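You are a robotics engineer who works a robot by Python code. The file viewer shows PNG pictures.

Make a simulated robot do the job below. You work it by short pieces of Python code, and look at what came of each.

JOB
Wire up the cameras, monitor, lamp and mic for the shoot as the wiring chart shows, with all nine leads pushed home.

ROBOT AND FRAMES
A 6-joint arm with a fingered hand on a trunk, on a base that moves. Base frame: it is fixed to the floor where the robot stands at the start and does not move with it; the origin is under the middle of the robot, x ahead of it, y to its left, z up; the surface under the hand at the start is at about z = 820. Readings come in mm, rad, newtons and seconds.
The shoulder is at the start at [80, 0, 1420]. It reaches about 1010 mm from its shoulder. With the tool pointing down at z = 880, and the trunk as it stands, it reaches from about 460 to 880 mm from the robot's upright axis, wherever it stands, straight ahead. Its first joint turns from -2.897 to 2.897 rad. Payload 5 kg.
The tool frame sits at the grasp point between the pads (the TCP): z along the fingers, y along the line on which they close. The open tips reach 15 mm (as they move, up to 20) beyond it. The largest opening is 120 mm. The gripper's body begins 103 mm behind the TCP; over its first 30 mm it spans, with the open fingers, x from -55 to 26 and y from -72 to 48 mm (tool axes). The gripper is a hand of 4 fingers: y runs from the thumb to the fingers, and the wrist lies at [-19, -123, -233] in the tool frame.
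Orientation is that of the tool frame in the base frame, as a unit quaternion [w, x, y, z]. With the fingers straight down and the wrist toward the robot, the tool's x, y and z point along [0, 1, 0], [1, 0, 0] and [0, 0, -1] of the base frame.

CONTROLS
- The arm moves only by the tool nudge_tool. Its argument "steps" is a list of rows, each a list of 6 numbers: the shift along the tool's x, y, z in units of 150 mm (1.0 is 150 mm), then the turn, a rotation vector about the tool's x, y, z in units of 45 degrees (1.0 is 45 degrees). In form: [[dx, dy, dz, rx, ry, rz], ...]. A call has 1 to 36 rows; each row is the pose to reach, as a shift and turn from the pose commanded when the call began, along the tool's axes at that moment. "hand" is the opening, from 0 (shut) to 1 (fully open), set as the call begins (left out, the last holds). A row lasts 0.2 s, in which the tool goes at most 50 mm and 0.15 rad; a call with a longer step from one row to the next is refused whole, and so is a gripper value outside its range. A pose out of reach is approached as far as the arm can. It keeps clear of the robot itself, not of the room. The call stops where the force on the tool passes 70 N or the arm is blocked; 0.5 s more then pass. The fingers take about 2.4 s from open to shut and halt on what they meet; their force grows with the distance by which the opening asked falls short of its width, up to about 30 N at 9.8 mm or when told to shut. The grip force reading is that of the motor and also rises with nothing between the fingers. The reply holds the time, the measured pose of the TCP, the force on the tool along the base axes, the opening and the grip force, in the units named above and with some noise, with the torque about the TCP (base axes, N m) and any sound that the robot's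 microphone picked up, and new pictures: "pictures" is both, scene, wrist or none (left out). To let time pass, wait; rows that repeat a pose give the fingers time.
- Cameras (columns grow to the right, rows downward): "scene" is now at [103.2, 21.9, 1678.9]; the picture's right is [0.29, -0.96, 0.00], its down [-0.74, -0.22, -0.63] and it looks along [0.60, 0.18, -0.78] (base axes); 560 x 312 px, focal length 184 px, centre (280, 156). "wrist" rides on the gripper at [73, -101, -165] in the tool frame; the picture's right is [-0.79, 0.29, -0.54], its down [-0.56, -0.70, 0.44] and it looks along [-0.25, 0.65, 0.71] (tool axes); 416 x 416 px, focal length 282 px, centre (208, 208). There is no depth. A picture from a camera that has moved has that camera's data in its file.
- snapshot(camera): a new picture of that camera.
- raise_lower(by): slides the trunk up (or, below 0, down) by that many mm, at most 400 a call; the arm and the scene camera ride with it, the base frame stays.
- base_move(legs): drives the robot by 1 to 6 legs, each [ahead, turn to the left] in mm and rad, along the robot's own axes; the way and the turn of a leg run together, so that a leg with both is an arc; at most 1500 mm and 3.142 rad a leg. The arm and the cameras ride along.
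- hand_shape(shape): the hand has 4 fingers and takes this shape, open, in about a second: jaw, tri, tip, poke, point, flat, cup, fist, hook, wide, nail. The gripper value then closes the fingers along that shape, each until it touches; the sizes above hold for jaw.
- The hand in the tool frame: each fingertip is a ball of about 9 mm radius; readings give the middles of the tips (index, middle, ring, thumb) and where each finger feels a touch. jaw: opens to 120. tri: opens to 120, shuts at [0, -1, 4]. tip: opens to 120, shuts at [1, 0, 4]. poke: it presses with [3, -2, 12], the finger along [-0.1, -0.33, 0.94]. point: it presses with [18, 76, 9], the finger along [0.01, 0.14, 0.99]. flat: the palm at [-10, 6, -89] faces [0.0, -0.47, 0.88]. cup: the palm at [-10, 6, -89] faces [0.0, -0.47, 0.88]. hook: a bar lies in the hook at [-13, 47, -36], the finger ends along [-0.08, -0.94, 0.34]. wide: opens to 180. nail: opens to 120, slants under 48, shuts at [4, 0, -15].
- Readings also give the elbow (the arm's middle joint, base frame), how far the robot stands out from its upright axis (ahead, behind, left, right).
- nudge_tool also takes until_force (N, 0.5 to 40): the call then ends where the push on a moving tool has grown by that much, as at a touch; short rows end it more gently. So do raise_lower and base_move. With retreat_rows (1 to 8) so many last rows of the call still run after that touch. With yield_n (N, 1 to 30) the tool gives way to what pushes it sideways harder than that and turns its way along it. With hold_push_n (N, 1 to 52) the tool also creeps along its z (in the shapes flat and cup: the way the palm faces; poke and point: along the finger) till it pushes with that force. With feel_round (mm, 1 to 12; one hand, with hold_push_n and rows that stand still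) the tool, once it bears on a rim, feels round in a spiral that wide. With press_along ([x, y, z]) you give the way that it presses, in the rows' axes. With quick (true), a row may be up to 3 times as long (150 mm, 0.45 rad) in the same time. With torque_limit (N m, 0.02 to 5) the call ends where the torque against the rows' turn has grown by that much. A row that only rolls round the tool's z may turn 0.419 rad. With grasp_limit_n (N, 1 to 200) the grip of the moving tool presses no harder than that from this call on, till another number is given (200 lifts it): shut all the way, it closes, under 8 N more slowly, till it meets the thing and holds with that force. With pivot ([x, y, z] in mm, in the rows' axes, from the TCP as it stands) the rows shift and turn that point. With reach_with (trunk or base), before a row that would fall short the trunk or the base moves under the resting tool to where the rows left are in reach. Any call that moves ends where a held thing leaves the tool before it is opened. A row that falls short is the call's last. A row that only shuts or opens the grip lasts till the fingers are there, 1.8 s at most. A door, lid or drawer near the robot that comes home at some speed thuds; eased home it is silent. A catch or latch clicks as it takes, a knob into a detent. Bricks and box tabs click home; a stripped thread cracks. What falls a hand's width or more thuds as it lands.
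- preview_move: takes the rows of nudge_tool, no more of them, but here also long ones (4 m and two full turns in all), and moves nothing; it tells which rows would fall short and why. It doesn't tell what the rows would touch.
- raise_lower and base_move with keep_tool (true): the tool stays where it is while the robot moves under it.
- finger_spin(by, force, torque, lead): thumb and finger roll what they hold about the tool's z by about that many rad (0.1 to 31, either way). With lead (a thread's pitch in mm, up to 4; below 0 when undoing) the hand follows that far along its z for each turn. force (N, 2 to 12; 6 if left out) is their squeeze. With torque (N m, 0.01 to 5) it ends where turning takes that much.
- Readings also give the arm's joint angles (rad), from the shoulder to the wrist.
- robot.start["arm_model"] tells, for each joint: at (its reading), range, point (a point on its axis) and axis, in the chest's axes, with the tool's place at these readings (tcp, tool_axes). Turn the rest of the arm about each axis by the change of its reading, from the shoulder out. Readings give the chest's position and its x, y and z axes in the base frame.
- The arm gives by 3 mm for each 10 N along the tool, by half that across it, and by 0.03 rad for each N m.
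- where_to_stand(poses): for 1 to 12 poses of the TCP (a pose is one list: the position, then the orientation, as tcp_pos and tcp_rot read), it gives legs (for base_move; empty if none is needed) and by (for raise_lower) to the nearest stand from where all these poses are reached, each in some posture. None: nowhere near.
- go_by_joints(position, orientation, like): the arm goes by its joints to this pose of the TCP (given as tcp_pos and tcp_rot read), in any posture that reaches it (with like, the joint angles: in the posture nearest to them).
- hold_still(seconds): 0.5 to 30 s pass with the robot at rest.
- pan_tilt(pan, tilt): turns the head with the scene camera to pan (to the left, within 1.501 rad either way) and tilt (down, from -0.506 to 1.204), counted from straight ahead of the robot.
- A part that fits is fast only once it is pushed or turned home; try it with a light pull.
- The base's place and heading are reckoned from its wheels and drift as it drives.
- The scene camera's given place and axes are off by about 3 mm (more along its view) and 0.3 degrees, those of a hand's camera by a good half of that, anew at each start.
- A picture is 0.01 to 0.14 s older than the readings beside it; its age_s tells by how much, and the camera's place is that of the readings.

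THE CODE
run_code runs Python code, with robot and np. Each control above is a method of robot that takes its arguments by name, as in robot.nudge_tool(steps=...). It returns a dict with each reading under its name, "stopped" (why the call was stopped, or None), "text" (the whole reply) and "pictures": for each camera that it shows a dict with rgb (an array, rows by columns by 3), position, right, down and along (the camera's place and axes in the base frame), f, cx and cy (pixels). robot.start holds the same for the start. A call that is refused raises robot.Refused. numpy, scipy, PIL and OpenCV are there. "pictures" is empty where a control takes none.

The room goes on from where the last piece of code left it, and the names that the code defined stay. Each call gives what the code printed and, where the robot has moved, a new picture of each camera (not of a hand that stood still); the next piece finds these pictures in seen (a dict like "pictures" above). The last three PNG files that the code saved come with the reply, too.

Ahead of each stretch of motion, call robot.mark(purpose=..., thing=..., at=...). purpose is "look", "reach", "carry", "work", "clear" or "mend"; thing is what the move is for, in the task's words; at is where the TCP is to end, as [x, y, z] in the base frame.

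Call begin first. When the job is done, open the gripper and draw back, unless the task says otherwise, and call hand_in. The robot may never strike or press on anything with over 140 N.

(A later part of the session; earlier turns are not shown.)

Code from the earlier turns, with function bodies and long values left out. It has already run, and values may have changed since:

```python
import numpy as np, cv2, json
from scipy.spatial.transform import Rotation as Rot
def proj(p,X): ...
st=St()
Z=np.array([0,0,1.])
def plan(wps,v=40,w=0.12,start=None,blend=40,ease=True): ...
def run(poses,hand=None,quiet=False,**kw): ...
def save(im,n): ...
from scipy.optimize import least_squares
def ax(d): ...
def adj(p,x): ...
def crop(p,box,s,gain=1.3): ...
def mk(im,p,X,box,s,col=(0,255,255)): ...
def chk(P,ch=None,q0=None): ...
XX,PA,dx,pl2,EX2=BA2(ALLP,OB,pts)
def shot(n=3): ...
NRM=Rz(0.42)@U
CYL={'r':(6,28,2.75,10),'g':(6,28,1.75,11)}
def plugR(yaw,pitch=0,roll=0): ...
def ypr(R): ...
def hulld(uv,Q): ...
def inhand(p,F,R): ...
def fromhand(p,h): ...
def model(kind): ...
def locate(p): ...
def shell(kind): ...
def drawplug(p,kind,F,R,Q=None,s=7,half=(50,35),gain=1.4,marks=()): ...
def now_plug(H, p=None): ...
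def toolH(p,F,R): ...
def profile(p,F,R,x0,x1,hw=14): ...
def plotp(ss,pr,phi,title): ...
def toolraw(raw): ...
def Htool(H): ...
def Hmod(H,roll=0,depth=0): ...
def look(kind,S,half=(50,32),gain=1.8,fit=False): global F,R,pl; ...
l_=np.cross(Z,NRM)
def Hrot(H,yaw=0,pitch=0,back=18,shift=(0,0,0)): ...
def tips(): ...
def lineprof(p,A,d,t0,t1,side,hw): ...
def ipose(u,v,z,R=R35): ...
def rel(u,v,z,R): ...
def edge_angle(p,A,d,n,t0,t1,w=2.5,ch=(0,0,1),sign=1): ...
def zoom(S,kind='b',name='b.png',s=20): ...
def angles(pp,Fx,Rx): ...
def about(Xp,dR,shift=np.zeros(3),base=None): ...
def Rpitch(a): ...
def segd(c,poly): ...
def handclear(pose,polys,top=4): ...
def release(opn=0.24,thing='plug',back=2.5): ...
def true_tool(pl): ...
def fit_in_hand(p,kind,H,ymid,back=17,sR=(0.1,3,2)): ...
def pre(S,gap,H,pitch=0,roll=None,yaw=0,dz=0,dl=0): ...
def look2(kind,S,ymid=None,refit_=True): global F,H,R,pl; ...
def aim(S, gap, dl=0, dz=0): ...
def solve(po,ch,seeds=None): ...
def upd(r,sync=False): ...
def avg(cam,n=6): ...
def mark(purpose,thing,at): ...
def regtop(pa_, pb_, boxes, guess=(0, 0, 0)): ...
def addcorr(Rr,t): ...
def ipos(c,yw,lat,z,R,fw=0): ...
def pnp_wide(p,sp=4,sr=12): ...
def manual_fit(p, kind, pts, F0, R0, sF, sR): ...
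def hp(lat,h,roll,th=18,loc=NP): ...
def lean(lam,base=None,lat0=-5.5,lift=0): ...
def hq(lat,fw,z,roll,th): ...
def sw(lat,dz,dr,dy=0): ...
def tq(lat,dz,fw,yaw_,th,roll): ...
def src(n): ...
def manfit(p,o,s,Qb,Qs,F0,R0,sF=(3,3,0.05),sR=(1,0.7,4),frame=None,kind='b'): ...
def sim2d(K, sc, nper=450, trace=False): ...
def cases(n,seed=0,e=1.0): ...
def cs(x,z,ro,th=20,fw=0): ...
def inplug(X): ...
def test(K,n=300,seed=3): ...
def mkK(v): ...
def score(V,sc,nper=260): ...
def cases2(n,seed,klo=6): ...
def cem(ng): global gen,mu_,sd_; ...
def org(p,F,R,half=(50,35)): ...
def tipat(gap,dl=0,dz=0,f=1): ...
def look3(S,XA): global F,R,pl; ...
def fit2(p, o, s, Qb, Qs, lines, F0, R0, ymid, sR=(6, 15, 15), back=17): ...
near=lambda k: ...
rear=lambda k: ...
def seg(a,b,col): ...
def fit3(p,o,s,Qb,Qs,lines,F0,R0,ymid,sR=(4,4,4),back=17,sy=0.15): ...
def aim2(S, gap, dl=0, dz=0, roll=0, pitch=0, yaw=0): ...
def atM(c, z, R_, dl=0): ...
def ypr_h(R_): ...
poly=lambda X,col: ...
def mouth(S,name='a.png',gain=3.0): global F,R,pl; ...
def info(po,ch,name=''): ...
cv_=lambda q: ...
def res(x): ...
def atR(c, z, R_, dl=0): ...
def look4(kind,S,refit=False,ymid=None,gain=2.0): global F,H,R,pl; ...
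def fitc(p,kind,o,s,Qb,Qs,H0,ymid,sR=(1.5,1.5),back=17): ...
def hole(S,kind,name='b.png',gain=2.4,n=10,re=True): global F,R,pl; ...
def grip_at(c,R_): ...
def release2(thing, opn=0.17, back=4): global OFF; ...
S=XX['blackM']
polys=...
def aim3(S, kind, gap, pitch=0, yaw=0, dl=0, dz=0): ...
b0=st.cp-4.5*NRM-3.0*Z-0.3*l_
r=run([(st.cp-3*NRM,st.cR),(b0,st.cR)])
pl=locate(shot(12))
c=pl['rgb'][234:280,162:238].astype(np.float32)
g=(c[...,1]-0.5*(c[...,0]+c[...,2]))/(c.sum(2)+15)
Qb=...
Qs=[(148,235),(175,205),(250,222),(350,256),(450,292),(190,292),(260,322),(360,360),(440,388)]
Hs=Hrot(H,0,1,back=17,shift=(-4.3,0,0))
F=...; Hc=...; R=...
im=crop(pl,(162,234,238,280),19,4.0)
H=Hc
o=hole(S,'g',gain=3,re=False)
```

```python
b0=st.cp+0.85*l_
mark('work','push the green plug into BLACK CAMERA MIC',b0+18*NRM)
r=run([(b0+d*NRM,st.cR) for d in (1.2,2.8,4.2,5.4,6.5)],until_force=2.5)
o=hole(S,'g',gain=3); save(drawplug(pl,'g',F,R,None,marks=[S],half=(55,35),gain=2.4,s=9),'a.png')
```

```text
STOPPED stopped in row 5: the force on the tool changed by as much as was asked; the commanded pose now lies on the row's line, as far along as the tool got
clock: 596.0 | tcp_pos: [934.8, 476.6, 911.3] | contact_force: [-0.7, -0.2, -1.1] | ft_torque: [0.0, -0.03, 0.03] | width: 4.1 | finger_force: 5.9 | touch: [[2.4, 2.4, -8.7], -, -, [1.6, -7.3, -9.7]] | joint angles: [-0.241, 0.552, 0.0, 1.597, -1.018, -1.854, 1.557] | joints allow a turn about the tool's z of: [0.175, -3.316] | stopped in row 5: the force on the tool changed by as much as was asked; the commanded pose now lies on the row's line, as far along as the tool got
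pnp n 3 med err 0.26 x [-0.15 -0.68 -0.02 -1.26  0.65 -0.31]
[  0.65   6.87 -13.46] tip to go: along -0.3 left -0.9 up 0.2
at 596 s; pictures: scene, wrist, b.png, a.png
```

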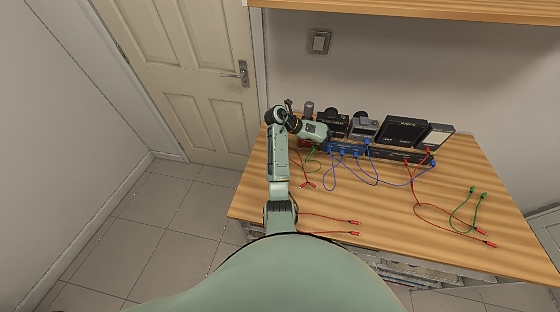

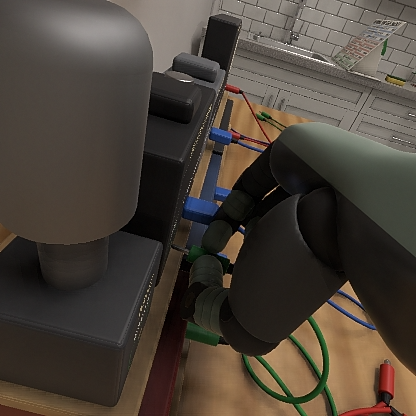

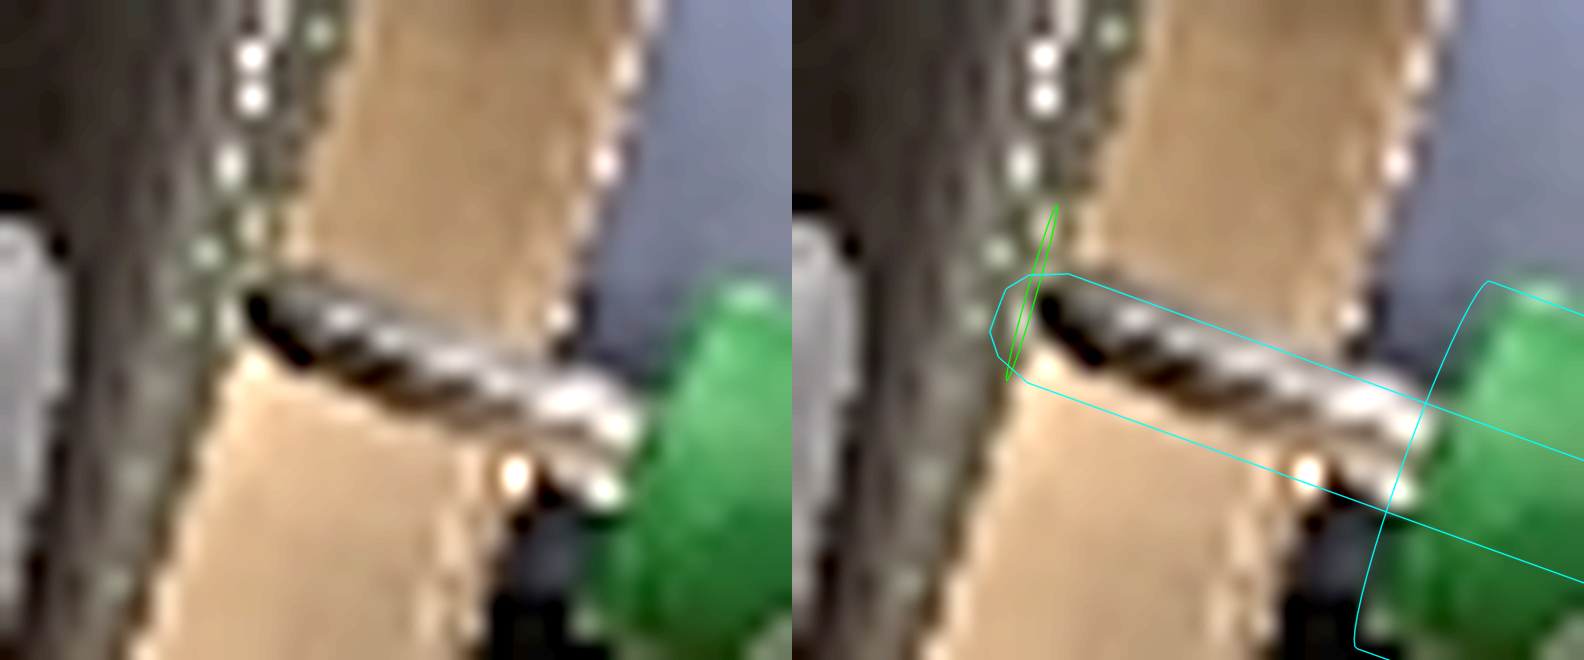

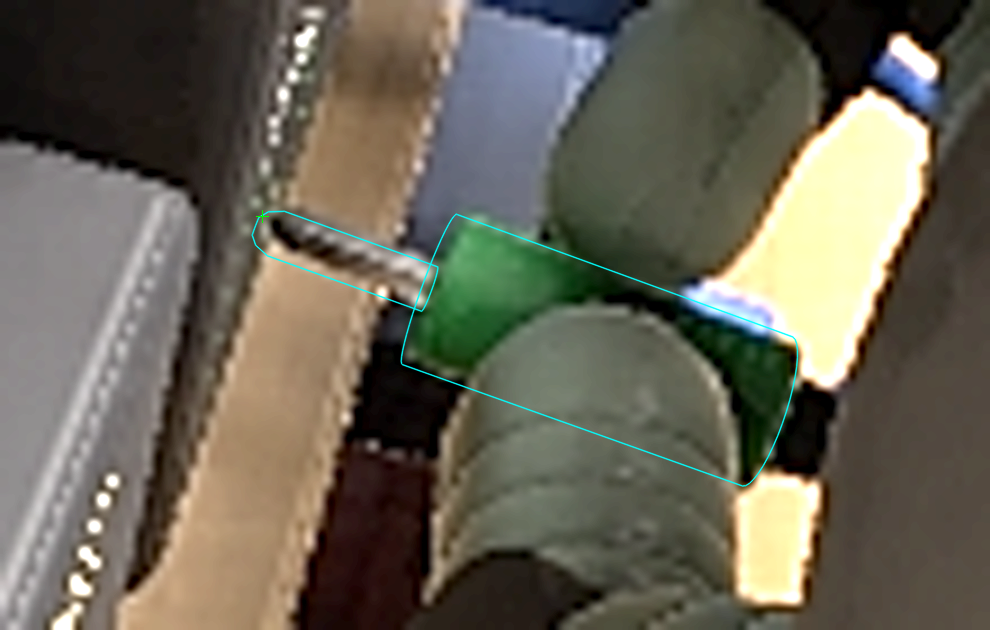

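```python
b0=st.cp+1.1*l_+1.7*Z
r=run([(st.cp-1.8*NRM,st.cR),(b0-2.0*NRM,st.cR)],quiet=True)
r=run([(b0+d*NRM,st.cR) for d in (-0.8,0.4,1.5,2.6)],until_force=2.5)
o=hole(S,'g',gain=3); save(drawplug(pl,'g',F,R,None,marks=[S],half=(55,35),gain=2.4,s=9),'a.png')
```

```text
STOPPED stopped in row 4: the force on the tool changed by as much as was asked; the commanded pose now lies on the row's line, as far along as the tool got
clock: 598.2 | tcp_pos: [937.2, 479.6, 911.5] | contact_force: [-3.3, 0.1, -1.2] | ft_torque: [-0.03, -0.06, 0.0] | width: 3.7 | finger_force: 6.5 | touch: [[1.5, 3.5, -7.8], -, -, [1.2, -6.8, -9.3]] | joint angles: [-0.243, 0.557, 0.0, 1.592, -1.018, -1.855, 1.559] | joints allow a turn about the tool's z of: [0.175, -3.316] | stopped in row 4: the force on the tool changed by as much as was asked; the commanded pose now lies on the row's line, as far along as the tool got
no matches
[  0.71   6.91 -13.45] tip to go: along -3.7 left -3.5 up -2.0
at 598 s; pictures: scene, wrist, b.png, a.png
```

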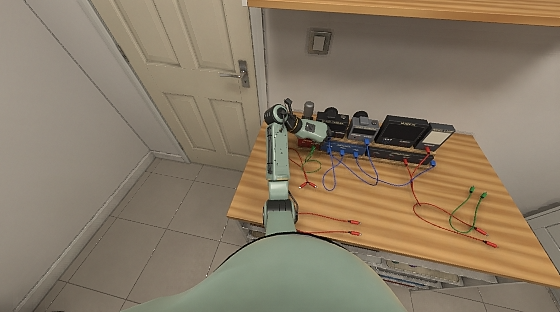

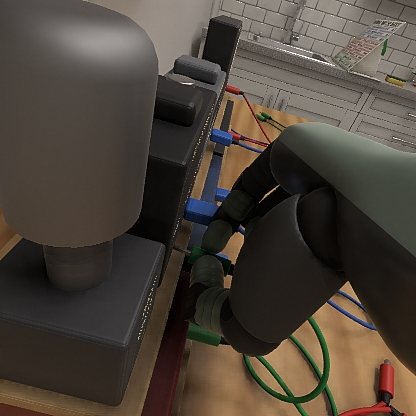

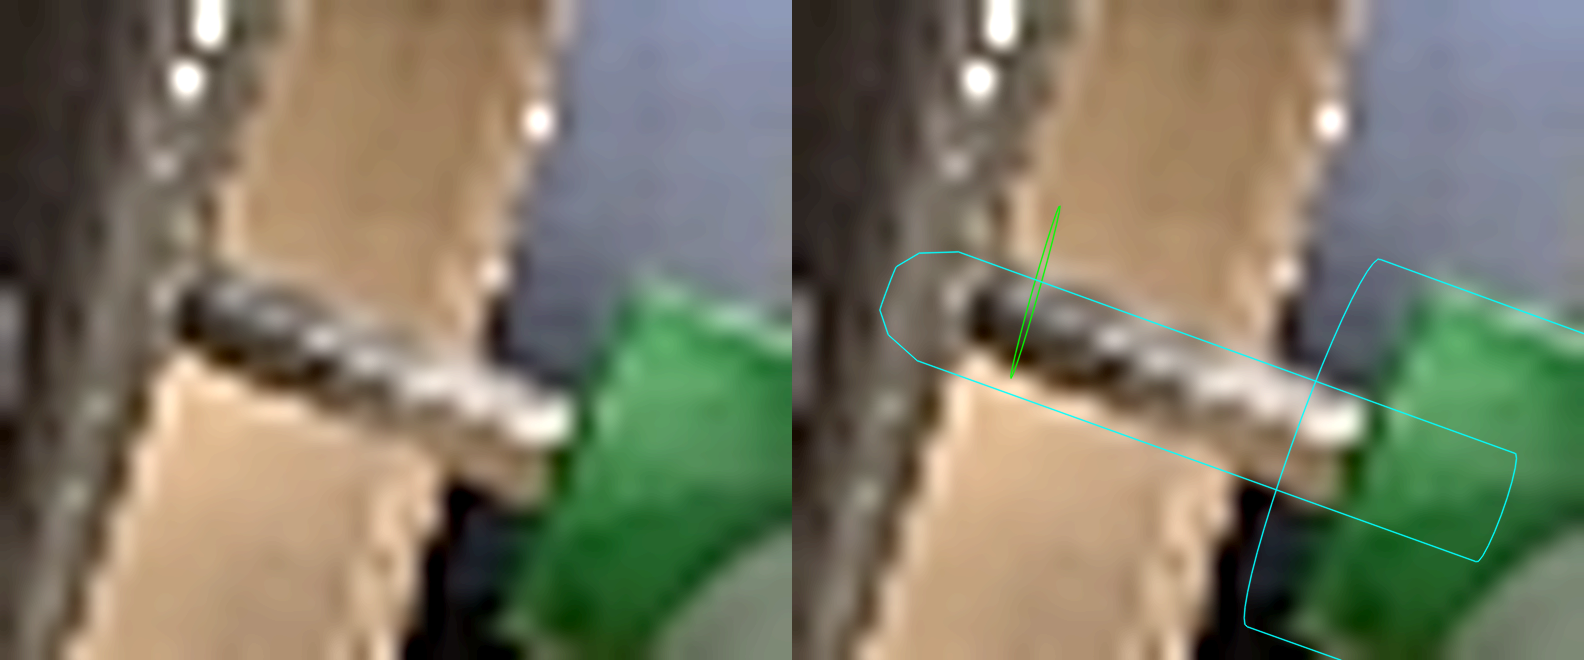

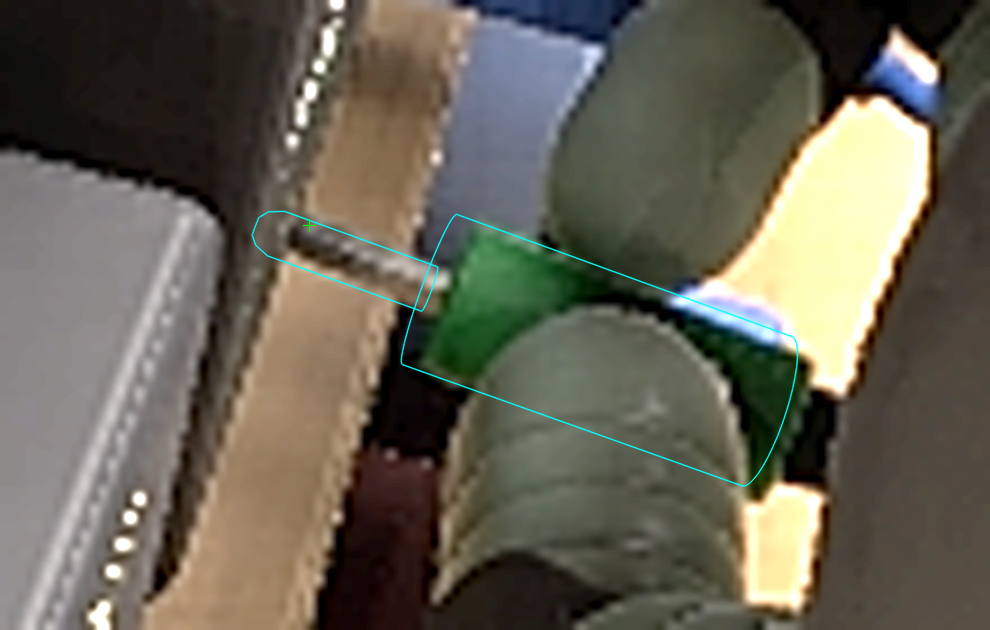

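```python
pk=shot(12); Sp=XX['pOUT']; Fp=Sp-0.7*NRM; Rp=plugR(0.42)
dv=Fp-pk['position']; print(dv@Rp/np.linalg.norm(dv), np.linalg.norm(dv))
c_=proj(pk,Fp-14*NRM); o=np.array([int(c_[0])-30,int(c_[1])-20]); im=crop(pk,(o[0],o[1],o[0]+64,o[1]+42),16,2.5); im2=im.copy()
cv2.polylines(im2,[np.round((cv2.convexHull(proj(pk,Fp+model('g')@Rp.T).astype(np.float32))[:,0]-o)*16*16).astype(np.int32)],True,(0,255,255),1,cv2.LINE_AA,4)
save(np.vstack([im,im2]),'a.png')
Fb=XX['blackV']-0.7*NRM; c_=proj(pk,Fb-14*NRM); o=np.array([int(c_[0])-45,int(c_[1])-20]); im=crop(pk,(o[0],o[1],o[0]+76,o[1]+66),15,3); 
cv2.polylines(im,[np.round((cv2.convexHull(proj(pk,Fb+model('b')@Rp.T).astype(np.float32))[:,0]-o)*15*16).astype(np.int32)],True,(0,255,255),1,cv2.LINE_AA,4)
mk(im,pk,S,(o[0],o[1]),15,(0,255,0)); save(im,'b.png')
```

```text
[-0.08 -0.5  -0.86] 239.3772350046336
at 598 s; pictures: a.png, b.png
```

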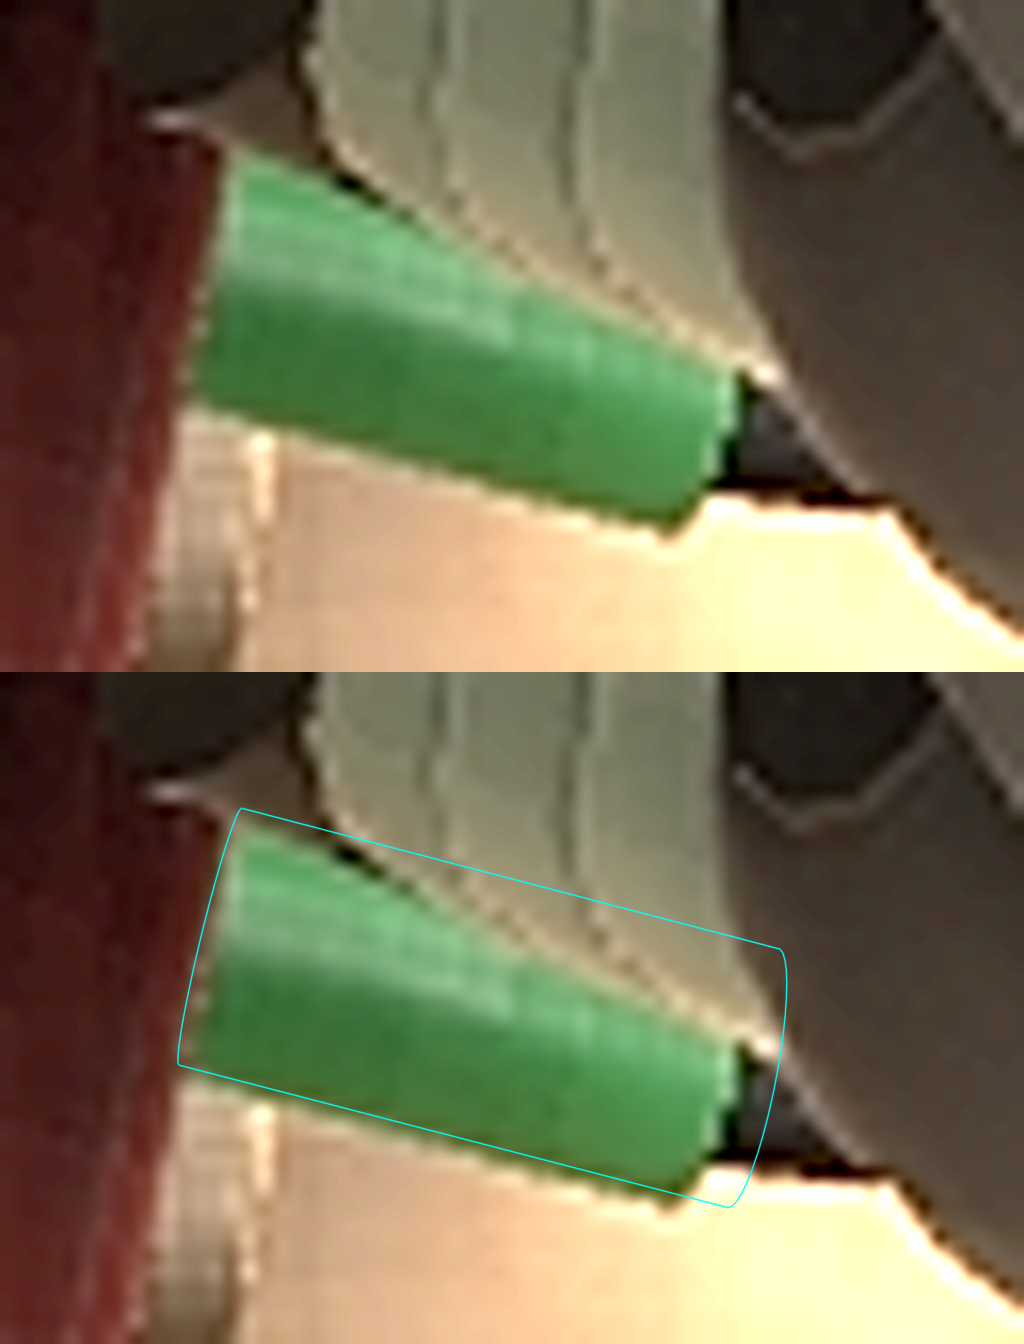

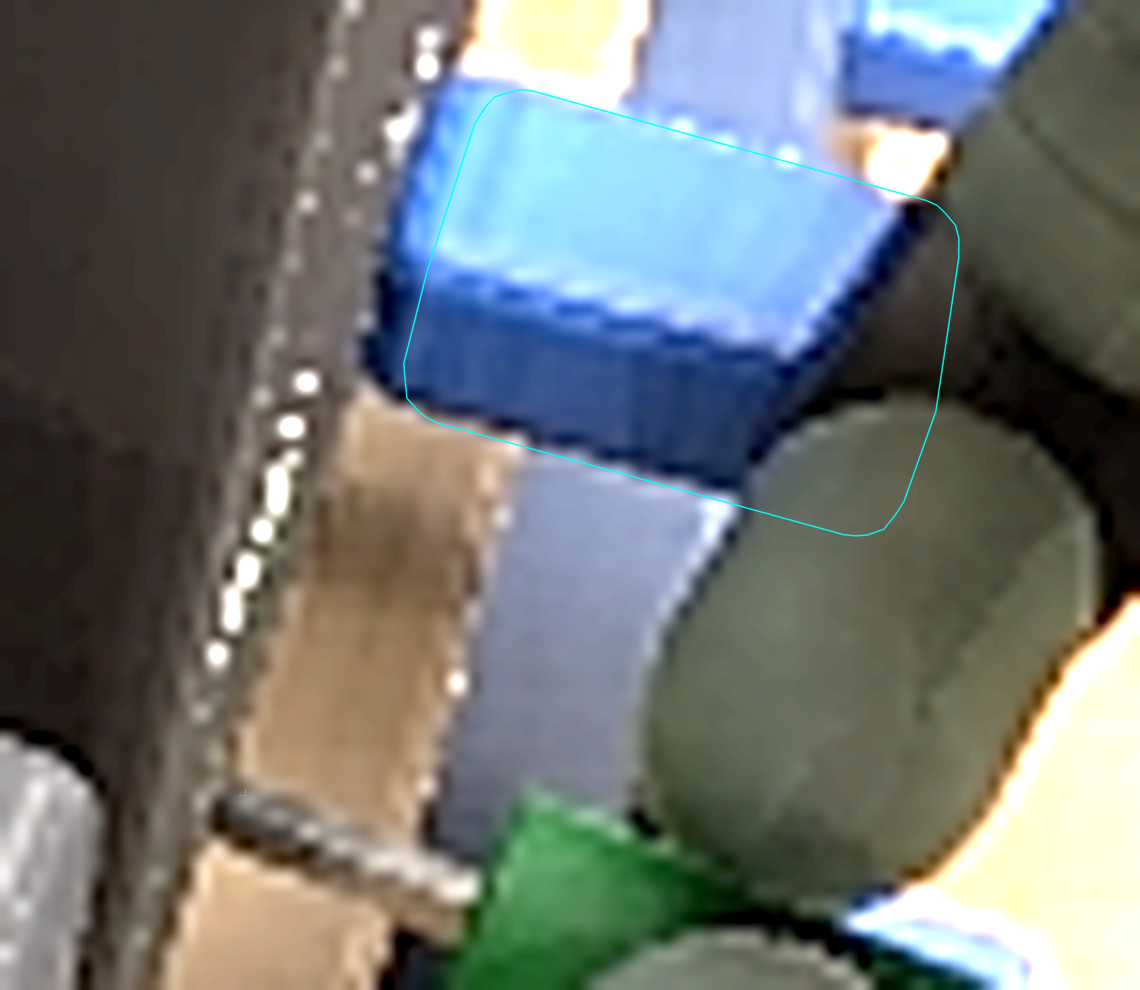

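```python
b0=st.cp-0.5*NRM
pts=[(-0.8,0),(-1.7,0.1),(-2.4,0.3),(-1.5,0.5),(-0.5,0.7),(0.3,0.9),(-0.5,1.1),(-1.4,1.3),(-0.6,1.5),(0.3,1.7),(1.1,1.9),(0.3,2.1),(-0.5,2.3),(0.3,2.5),(1.2,2.7),(0.6,2.8)]
r=run([(b0+a*l_+b*Z,st.cR) for a,b in pts],hold_push_n=1.6,press_along=ax(NRM))
pk=shot(8); im=crop(pk,(160,200,240,285),13,2.8); save(im,'a.png')
```

```text
clock: 601.5 | tcp_pos: [937.1, 478.1, 914.0] | contact_force: [-1.3, 0.1, 0.1] | ft_torque: [-0.01, 0.01, -0.01] | width: 3.6 | finger_force: 4.2 | touch: [[1.6, 2.7, -9.0], -, -, [-0.5, -7.9, -7.8]] | joint angles: [-0.243, 0.562, 0.0, 1.59, -1.019, -1.857, 1.555] | joints allow a turn about the tool's z of: [0.175, -3.316]
at 602 s; pictures: scene, wrist, a.png
```

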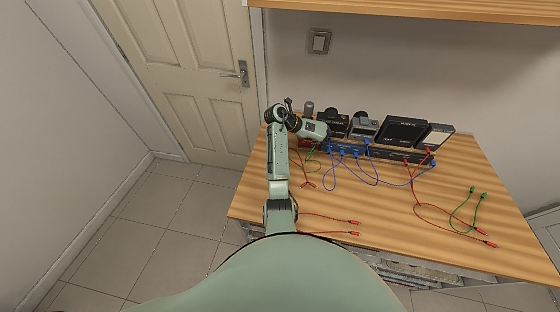

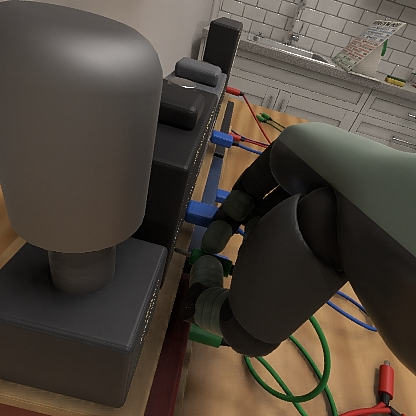

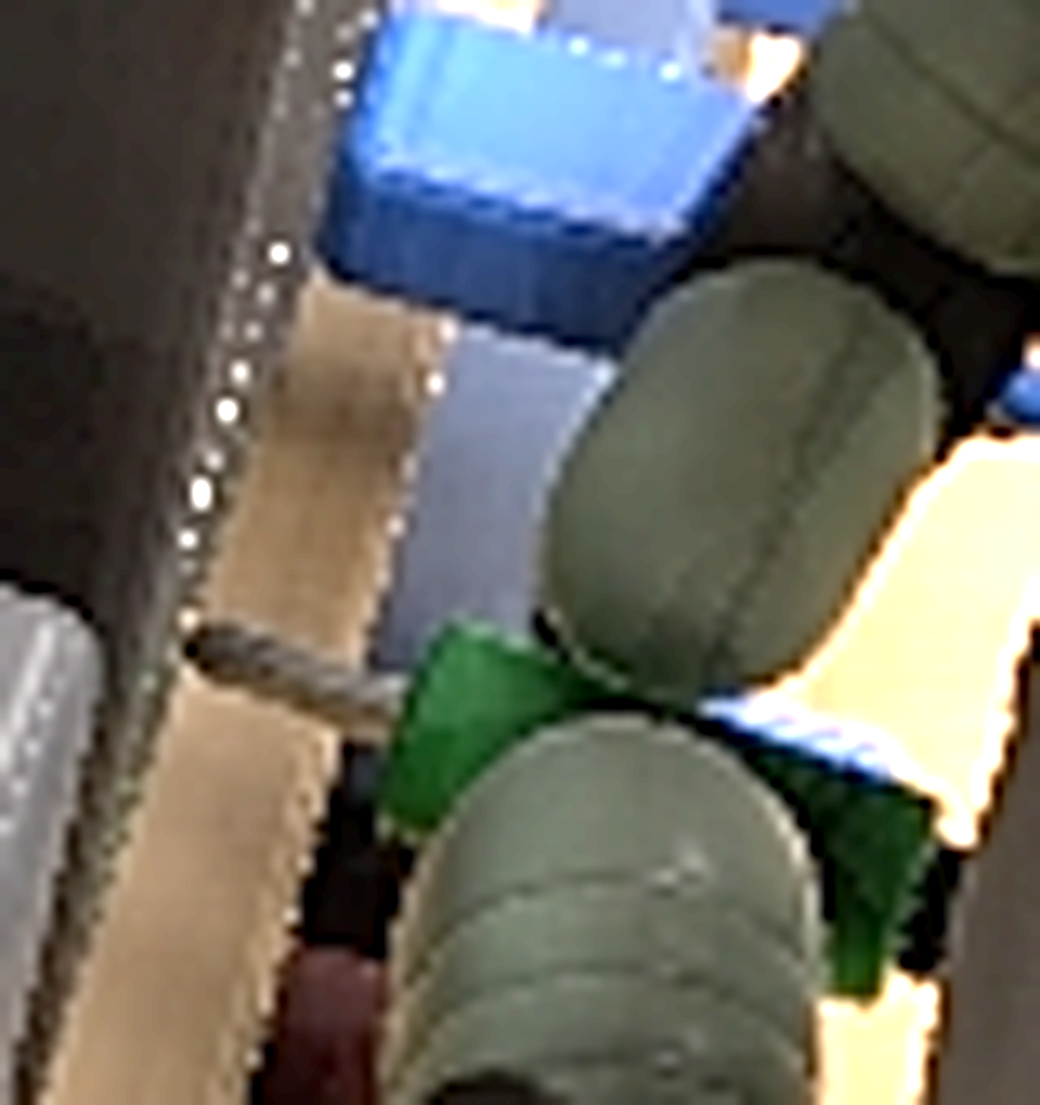

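```python
b0=st.cp.copy()
r=run([(b0-3*NRM,st.cR),(b0-3.8*NRM+1.2*l_+2.6*Z,st.cR)])
pk=shot(8); im=crop(pk,(160,200,240,285),13,2.8); save(im,'a.png'); save(crop(pk,(160,232,196,262),30,2.8),'b.png')
```

```text
clock: 602.3 | tcp_pos: [934.7, 480.6, 914.9] | contact_force: [0.2, -0.1, 0.0] | ft_torque: [0.01, 0.01, 0.02] | width: 3.7 | finger_force: 4.6 | touch: [[2.1, 3.6, -7.7], -, -, [-0.2, -8.3, -8.9]] | joint angles: [-0.248, 0.559, 0.0, 1.606, -1.025, -1.866, 1.546] | joints allow a turn about the tool's z of: [0.175, -3.142]
at 602 s; pictures: scene, wrist, a.png, b.png
```

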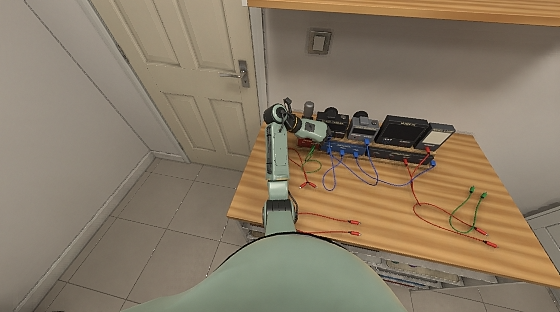

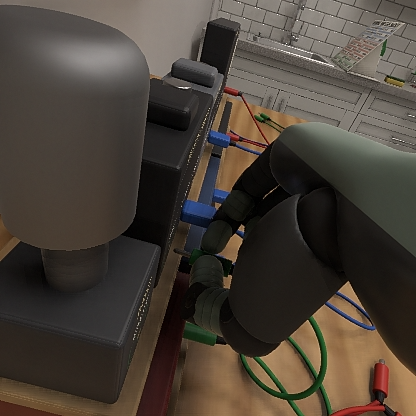

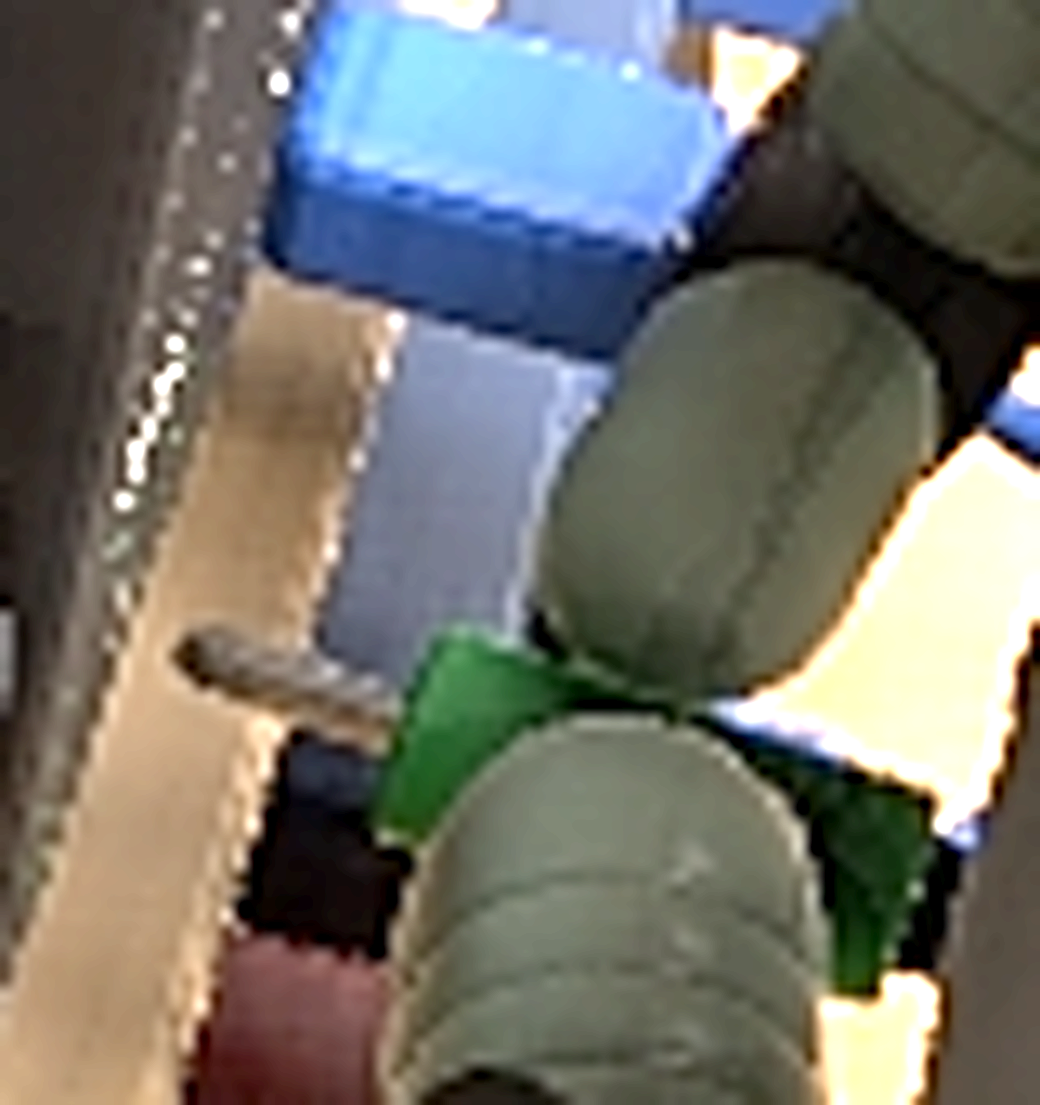

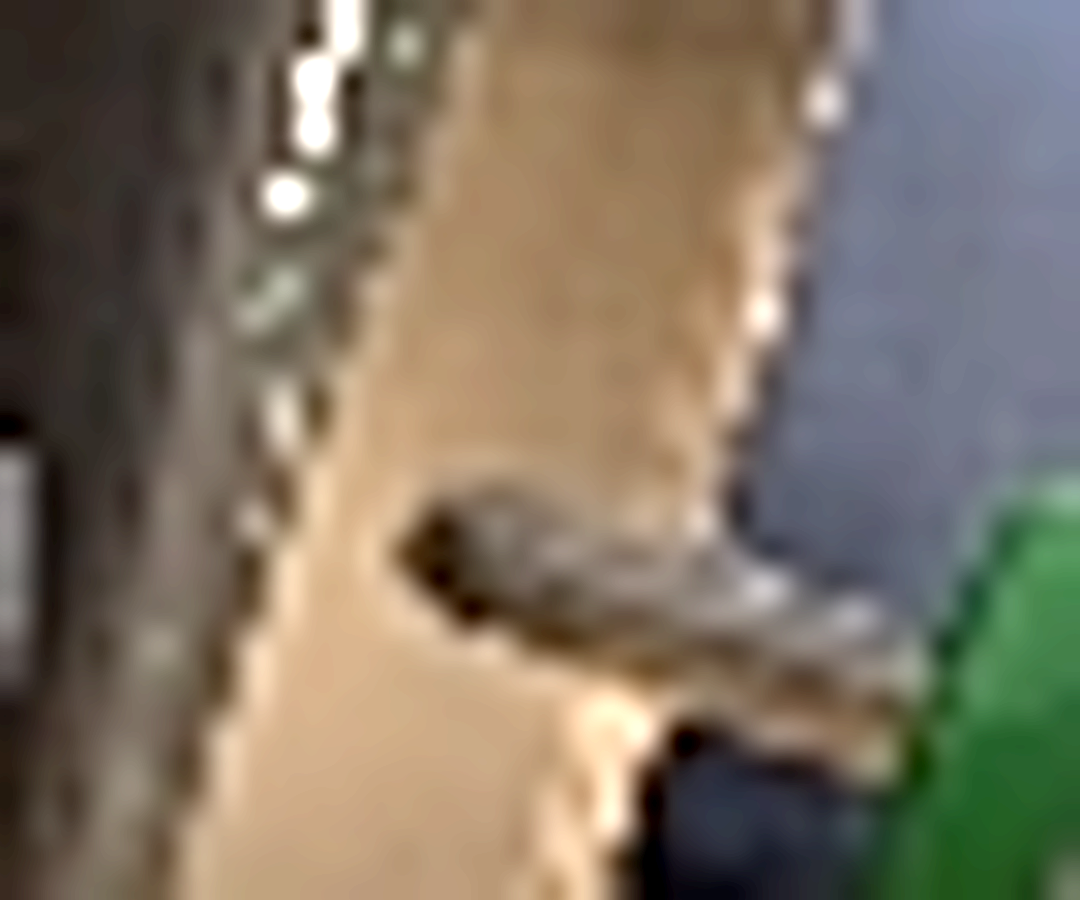

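```python
pl=locate(pk); o=np.array([160,200])
Qb=[(455,628),(500,640),(540,655),(760,735),(830,760),(900,788),(932,815),(928,860),(910,920),(880,990),(840,992),(385,835),(420,848),(378,810),(385,760),(398,712),(420,660)]
Qs=[(172,648),(205,622),(260,640),(330,662),(380,682),(205,688),(260,705),(310,722),(370,745)]
def fitc(p,kind,o,s,Qb,Qs,H0,ymid,sR=(1.5,1.5),back=17,a=None):
    cv=lambda q:np.array(q,float).reshape(-1,2)/s+o; Ms=[model(kind),shell(kind)]; tp,tR=true_tool(p); F0,R0=fromhand(p,H0)
    pose=lambda x:(F0+x[:3],R0@Rot.from_rotvec(np.radians([0,x[3],x[4]])).as_matrix())
    def res(x):
        F,R=pose(x); out=[(hulld(proj(p,F+M@R.T),cv(q))-b)/0.4 for M,q,b in zip(Ms,(Qb,Qs),x[5:7]) if len(q)]
        dv=F-p['position']; aa=0 if a is None else (dv@R[:,0]/np.linalg.norm(dv)-a[0])/a[1]
        return np.concatenate(out+[[((tR.T@(F-back*R[:,0]-tp))[1]-ymid)/0.1],x[3:5]/sR,x[5:7]/0.5,[aa]])
    s_=least_squares(res,np.zeros(7),loss='soft_l1'); print('res',(s_.fun[:-6]*0.4).round(1),'x',s_.x.round(2)); F,R=pose(s_.x); return inhand(p,F,R)
def tell(Hx,kind,S,back=17):
    F,R=fromhand(pl,Hx); d=S-F-CYL[kind][3]*R[:,0]; dv=F-pl['position']; t=Htool(Hx); print(ypr(R),'tip to go',d@np.array([NRM,l_,Z]).T,'a',(dv@R/np.linalg.norm(dv))[0].round(3),t[0]-back*t[1][:,0],t[1][:,0])
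Hs=Hrot(H,-7,-11,back=13,shift=(-2.5,0,0))
for a in (None,(0.10,0.005),(0.2,0.005)):
    Hx=fitc(pl,'g',o,13,Qb,Qs,Hs,-1.7,sR=(12,12),back=10.5,a=a); tell(Hx,'g',S,10.5)
    if a is None: Hd=Hx
F,R=fromhand(pl,Hd); im=crop(pl,(160,200,240,285),13,3.5)
for M,F_,R_ in ((model('g'),F,R),(shell('g'),F,R),(model('b'),Fb,Rp)): cv2.polylines(im,[np.round((cv2.convexHull(proj(pl,F_+M@R_.T).astype(np.float32))[:,0]-o)*13*16).astype(np.int32)],True,(0,255,255),1,cv2.LINE_AA,4)
save(im,'a.png'); H=Hd; hole(S,'g',gain=3,re=False)
```

```text
pnp n 3 med err 3.04 x [-0.37  0.23 -0.33  4.09  2.11 -2.27]
res [-0.3 -0.  -0.1 -0.2 -0.2 -0.4 -0.2  0.5  0.7  0.3 -0.8 -0.2 -0.2 -0.1
  0.4  0.6  0.6 -0.1 -0.  -0.1  0.1 -0.   0.2 -0.  -0.1 -0. ] x [-0.23 -0.52 -2.34  0.24  0.31 -0.02 -0.13]
[ -8.53  -2.75 -12.86] tip to go [ 3.72 -0.78  2.59] a 0.112 [ 2.32 -1.67 -8.2 ] [0.89 0.03 0.45]
res [-0.3 -0.  -0.1 -0.2 -0.2 -0.4 -0.2  0.5  0.6  0.2 -0.8 -0.2 -0.2 -0.1
  0.4  0.7  0.6 -0.2 -0.  -0.1  0.2  0.   0.2 -0.  -0.1 -0. ] x [-0.18 -0.45 -2.26 -0.33  0.66 -0.02 -0.15]
[ -8.06  -2.27 -12.85] tip to go [ 3.66 -0.96  2.39] a 0.1 [ 2.34 -1.67 -8.19] [0.9  0.02 0.44]
res [-0.2  0.1  0.  -0.1 -0.2 -0.4 -0.2  0.4  0.5  0.2 -0.7  0.   0.  -0.2
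  0.   0.2  0.3  0.5  0.2 -0.2  0.  -0.1  0.1 -0.1 -0.2 -0.1] x [-0.47 -1.11 -2.97  4.73 -2.29 -0.14 -0.03]
[-12.09  -6.54 -13.13] tip to go [4.14 0.66 4.12] a 0.2 [ 2.34 -1.68 -8.27] [0.85 0.07 0.52]
[ -8.53  -2.75 -12.86] tip to go: along 3.7 left -0.8 up 2.6
at 602 s; pictures: a.png, b.png
```

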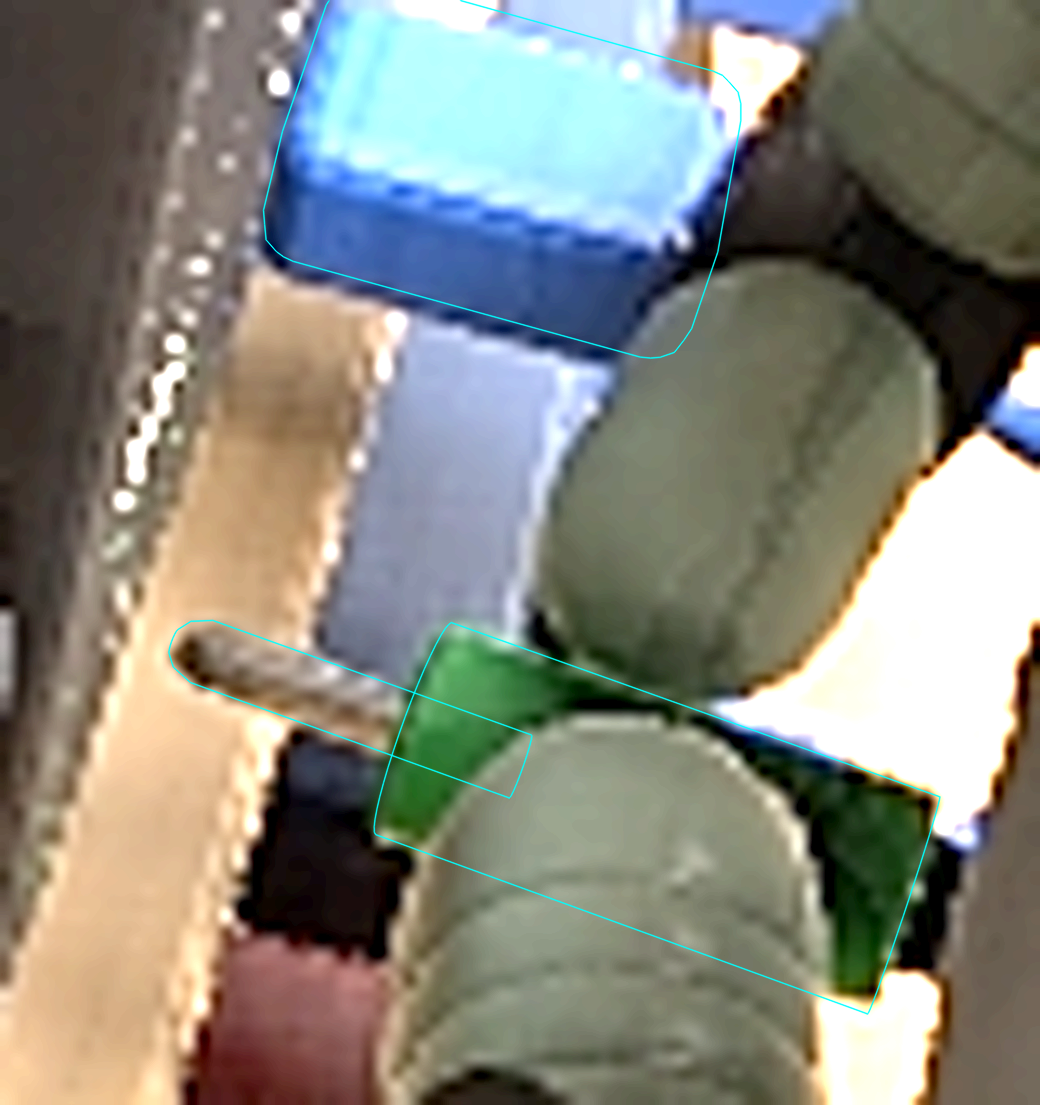

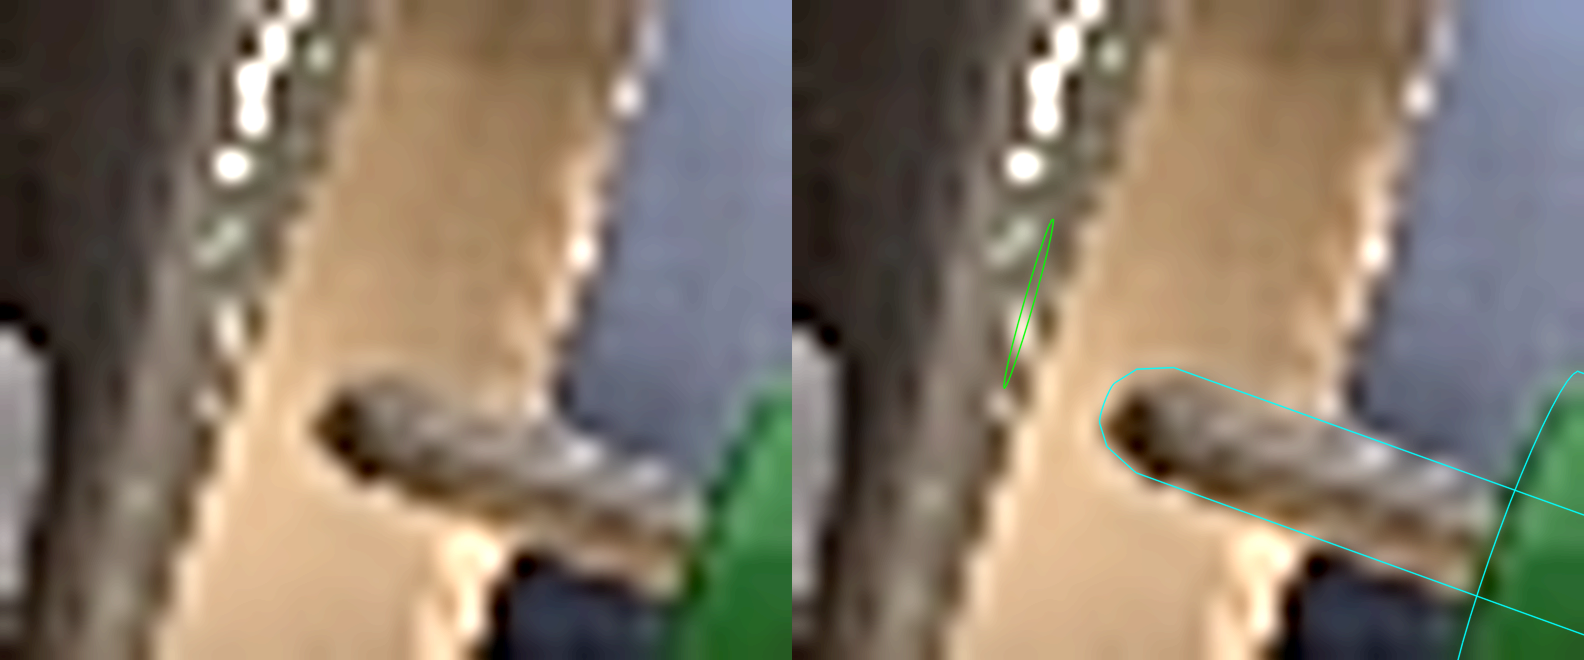

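```python
pl=adj(pk,np.array([-0.3,-1.2,0,0,1.5,0])); pl2=pl
H=fitc(pl,'g',np.array([160,200]),13,Qb,Qs,Hs,-1.7,sR=(12,12),back=10.5,a=(0.145,0.005)); tell(H,'g',S,10.5); F,R=fromhand(pl,H)
e=aim3(S,'g',5,pitch=3,yaw=2); print(handclear(e,polys,4),handclear((e[0]+11*NRM,e[1]),polys,5))
P=plan([e],v=6,w=0.06,ease=False); chk(P)
r=run(P)
o=hole(S,'g',gain=3); save(drawplug(pl,'g',F,R,None,marks=[S],half=(55,35),gain=2.8,s=11),'a.png'); tell(H,'g',S,10.5)
```

```text
res [-0.3  0.  -0.  -0.2 -0.2 -0.4 -0.1  0.6  0.8  0.3 -0.8 -0.1 -0.1 -0.2
  0.2  0.5  0.5  0.1  0.1 -0.1  0.1 -0.1  0.1 -0.1 -0.2 -0.1] x [-0.35 -0.76 -2.59  1.99 -0.73 -0.04 -0.08]
[ -9.83  -4.12 -13.16] tip to go [3.14 1.62 2.03] a 0.146 [ 2.29 -1.68 -8.24] [0.88 0.04 0.48]
[(9, 'dip', 'blackV'), (15, 'dip', 'bVcord'), (19, 'thk', 'low'), (21, 'dip', 'black')] [(9, 'dip', 'blackV'), (10, 'dip', 'black'), (13, 'thk', 'shelfb'), (15, 'thk', 'black'), (16, 'ring', 'blackV')]
n 5 worst 0.0 qend [-0.22, 0.4, 0.0, 1.81, -0.92, -1.65, 1.48] maxstep 0.05
clear [('thk', 'shelfb', 15, 0), ('thk', 'mic', 16, 0), ('cam', 'mic', 17, 0), ('thk', 'black', 17, 0)]
clock: 603.7 | tcp_pos: [933.5, 476.8, 915.9] | contact_force: [0.6, 0.9, 0.5] | ft_torque: [0.0, -0.01, -0.01] | width: 3.7 | finger_force: 4.1 | touch: [[2.3, 3.6, -8.5], -, -, [0.1, -7.8, -8.1]] | joint angles: [-0.218, 0.408, 0.0, 1.815, -0.922, -1.655, 1.473] | joints allow a turn about the tool's z of: [0.524, -3.316]
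pnp n 18 med err 0.38 x [ 0.13 -1.65 -0.39  0.15  2.3   0.22]
[  2.37   2.79 -12.69] tip to go: along 5.6 left 0.2 up 0.2
[  2.37   2.79 -12.69] tip to go [5.59 0.25 0.18] a 0.146 [ 2.29 -1.68 -8.24] [0.88 0.04 0.48]
at 604 s; pictures: scene, wrist, b.png, a.png
```

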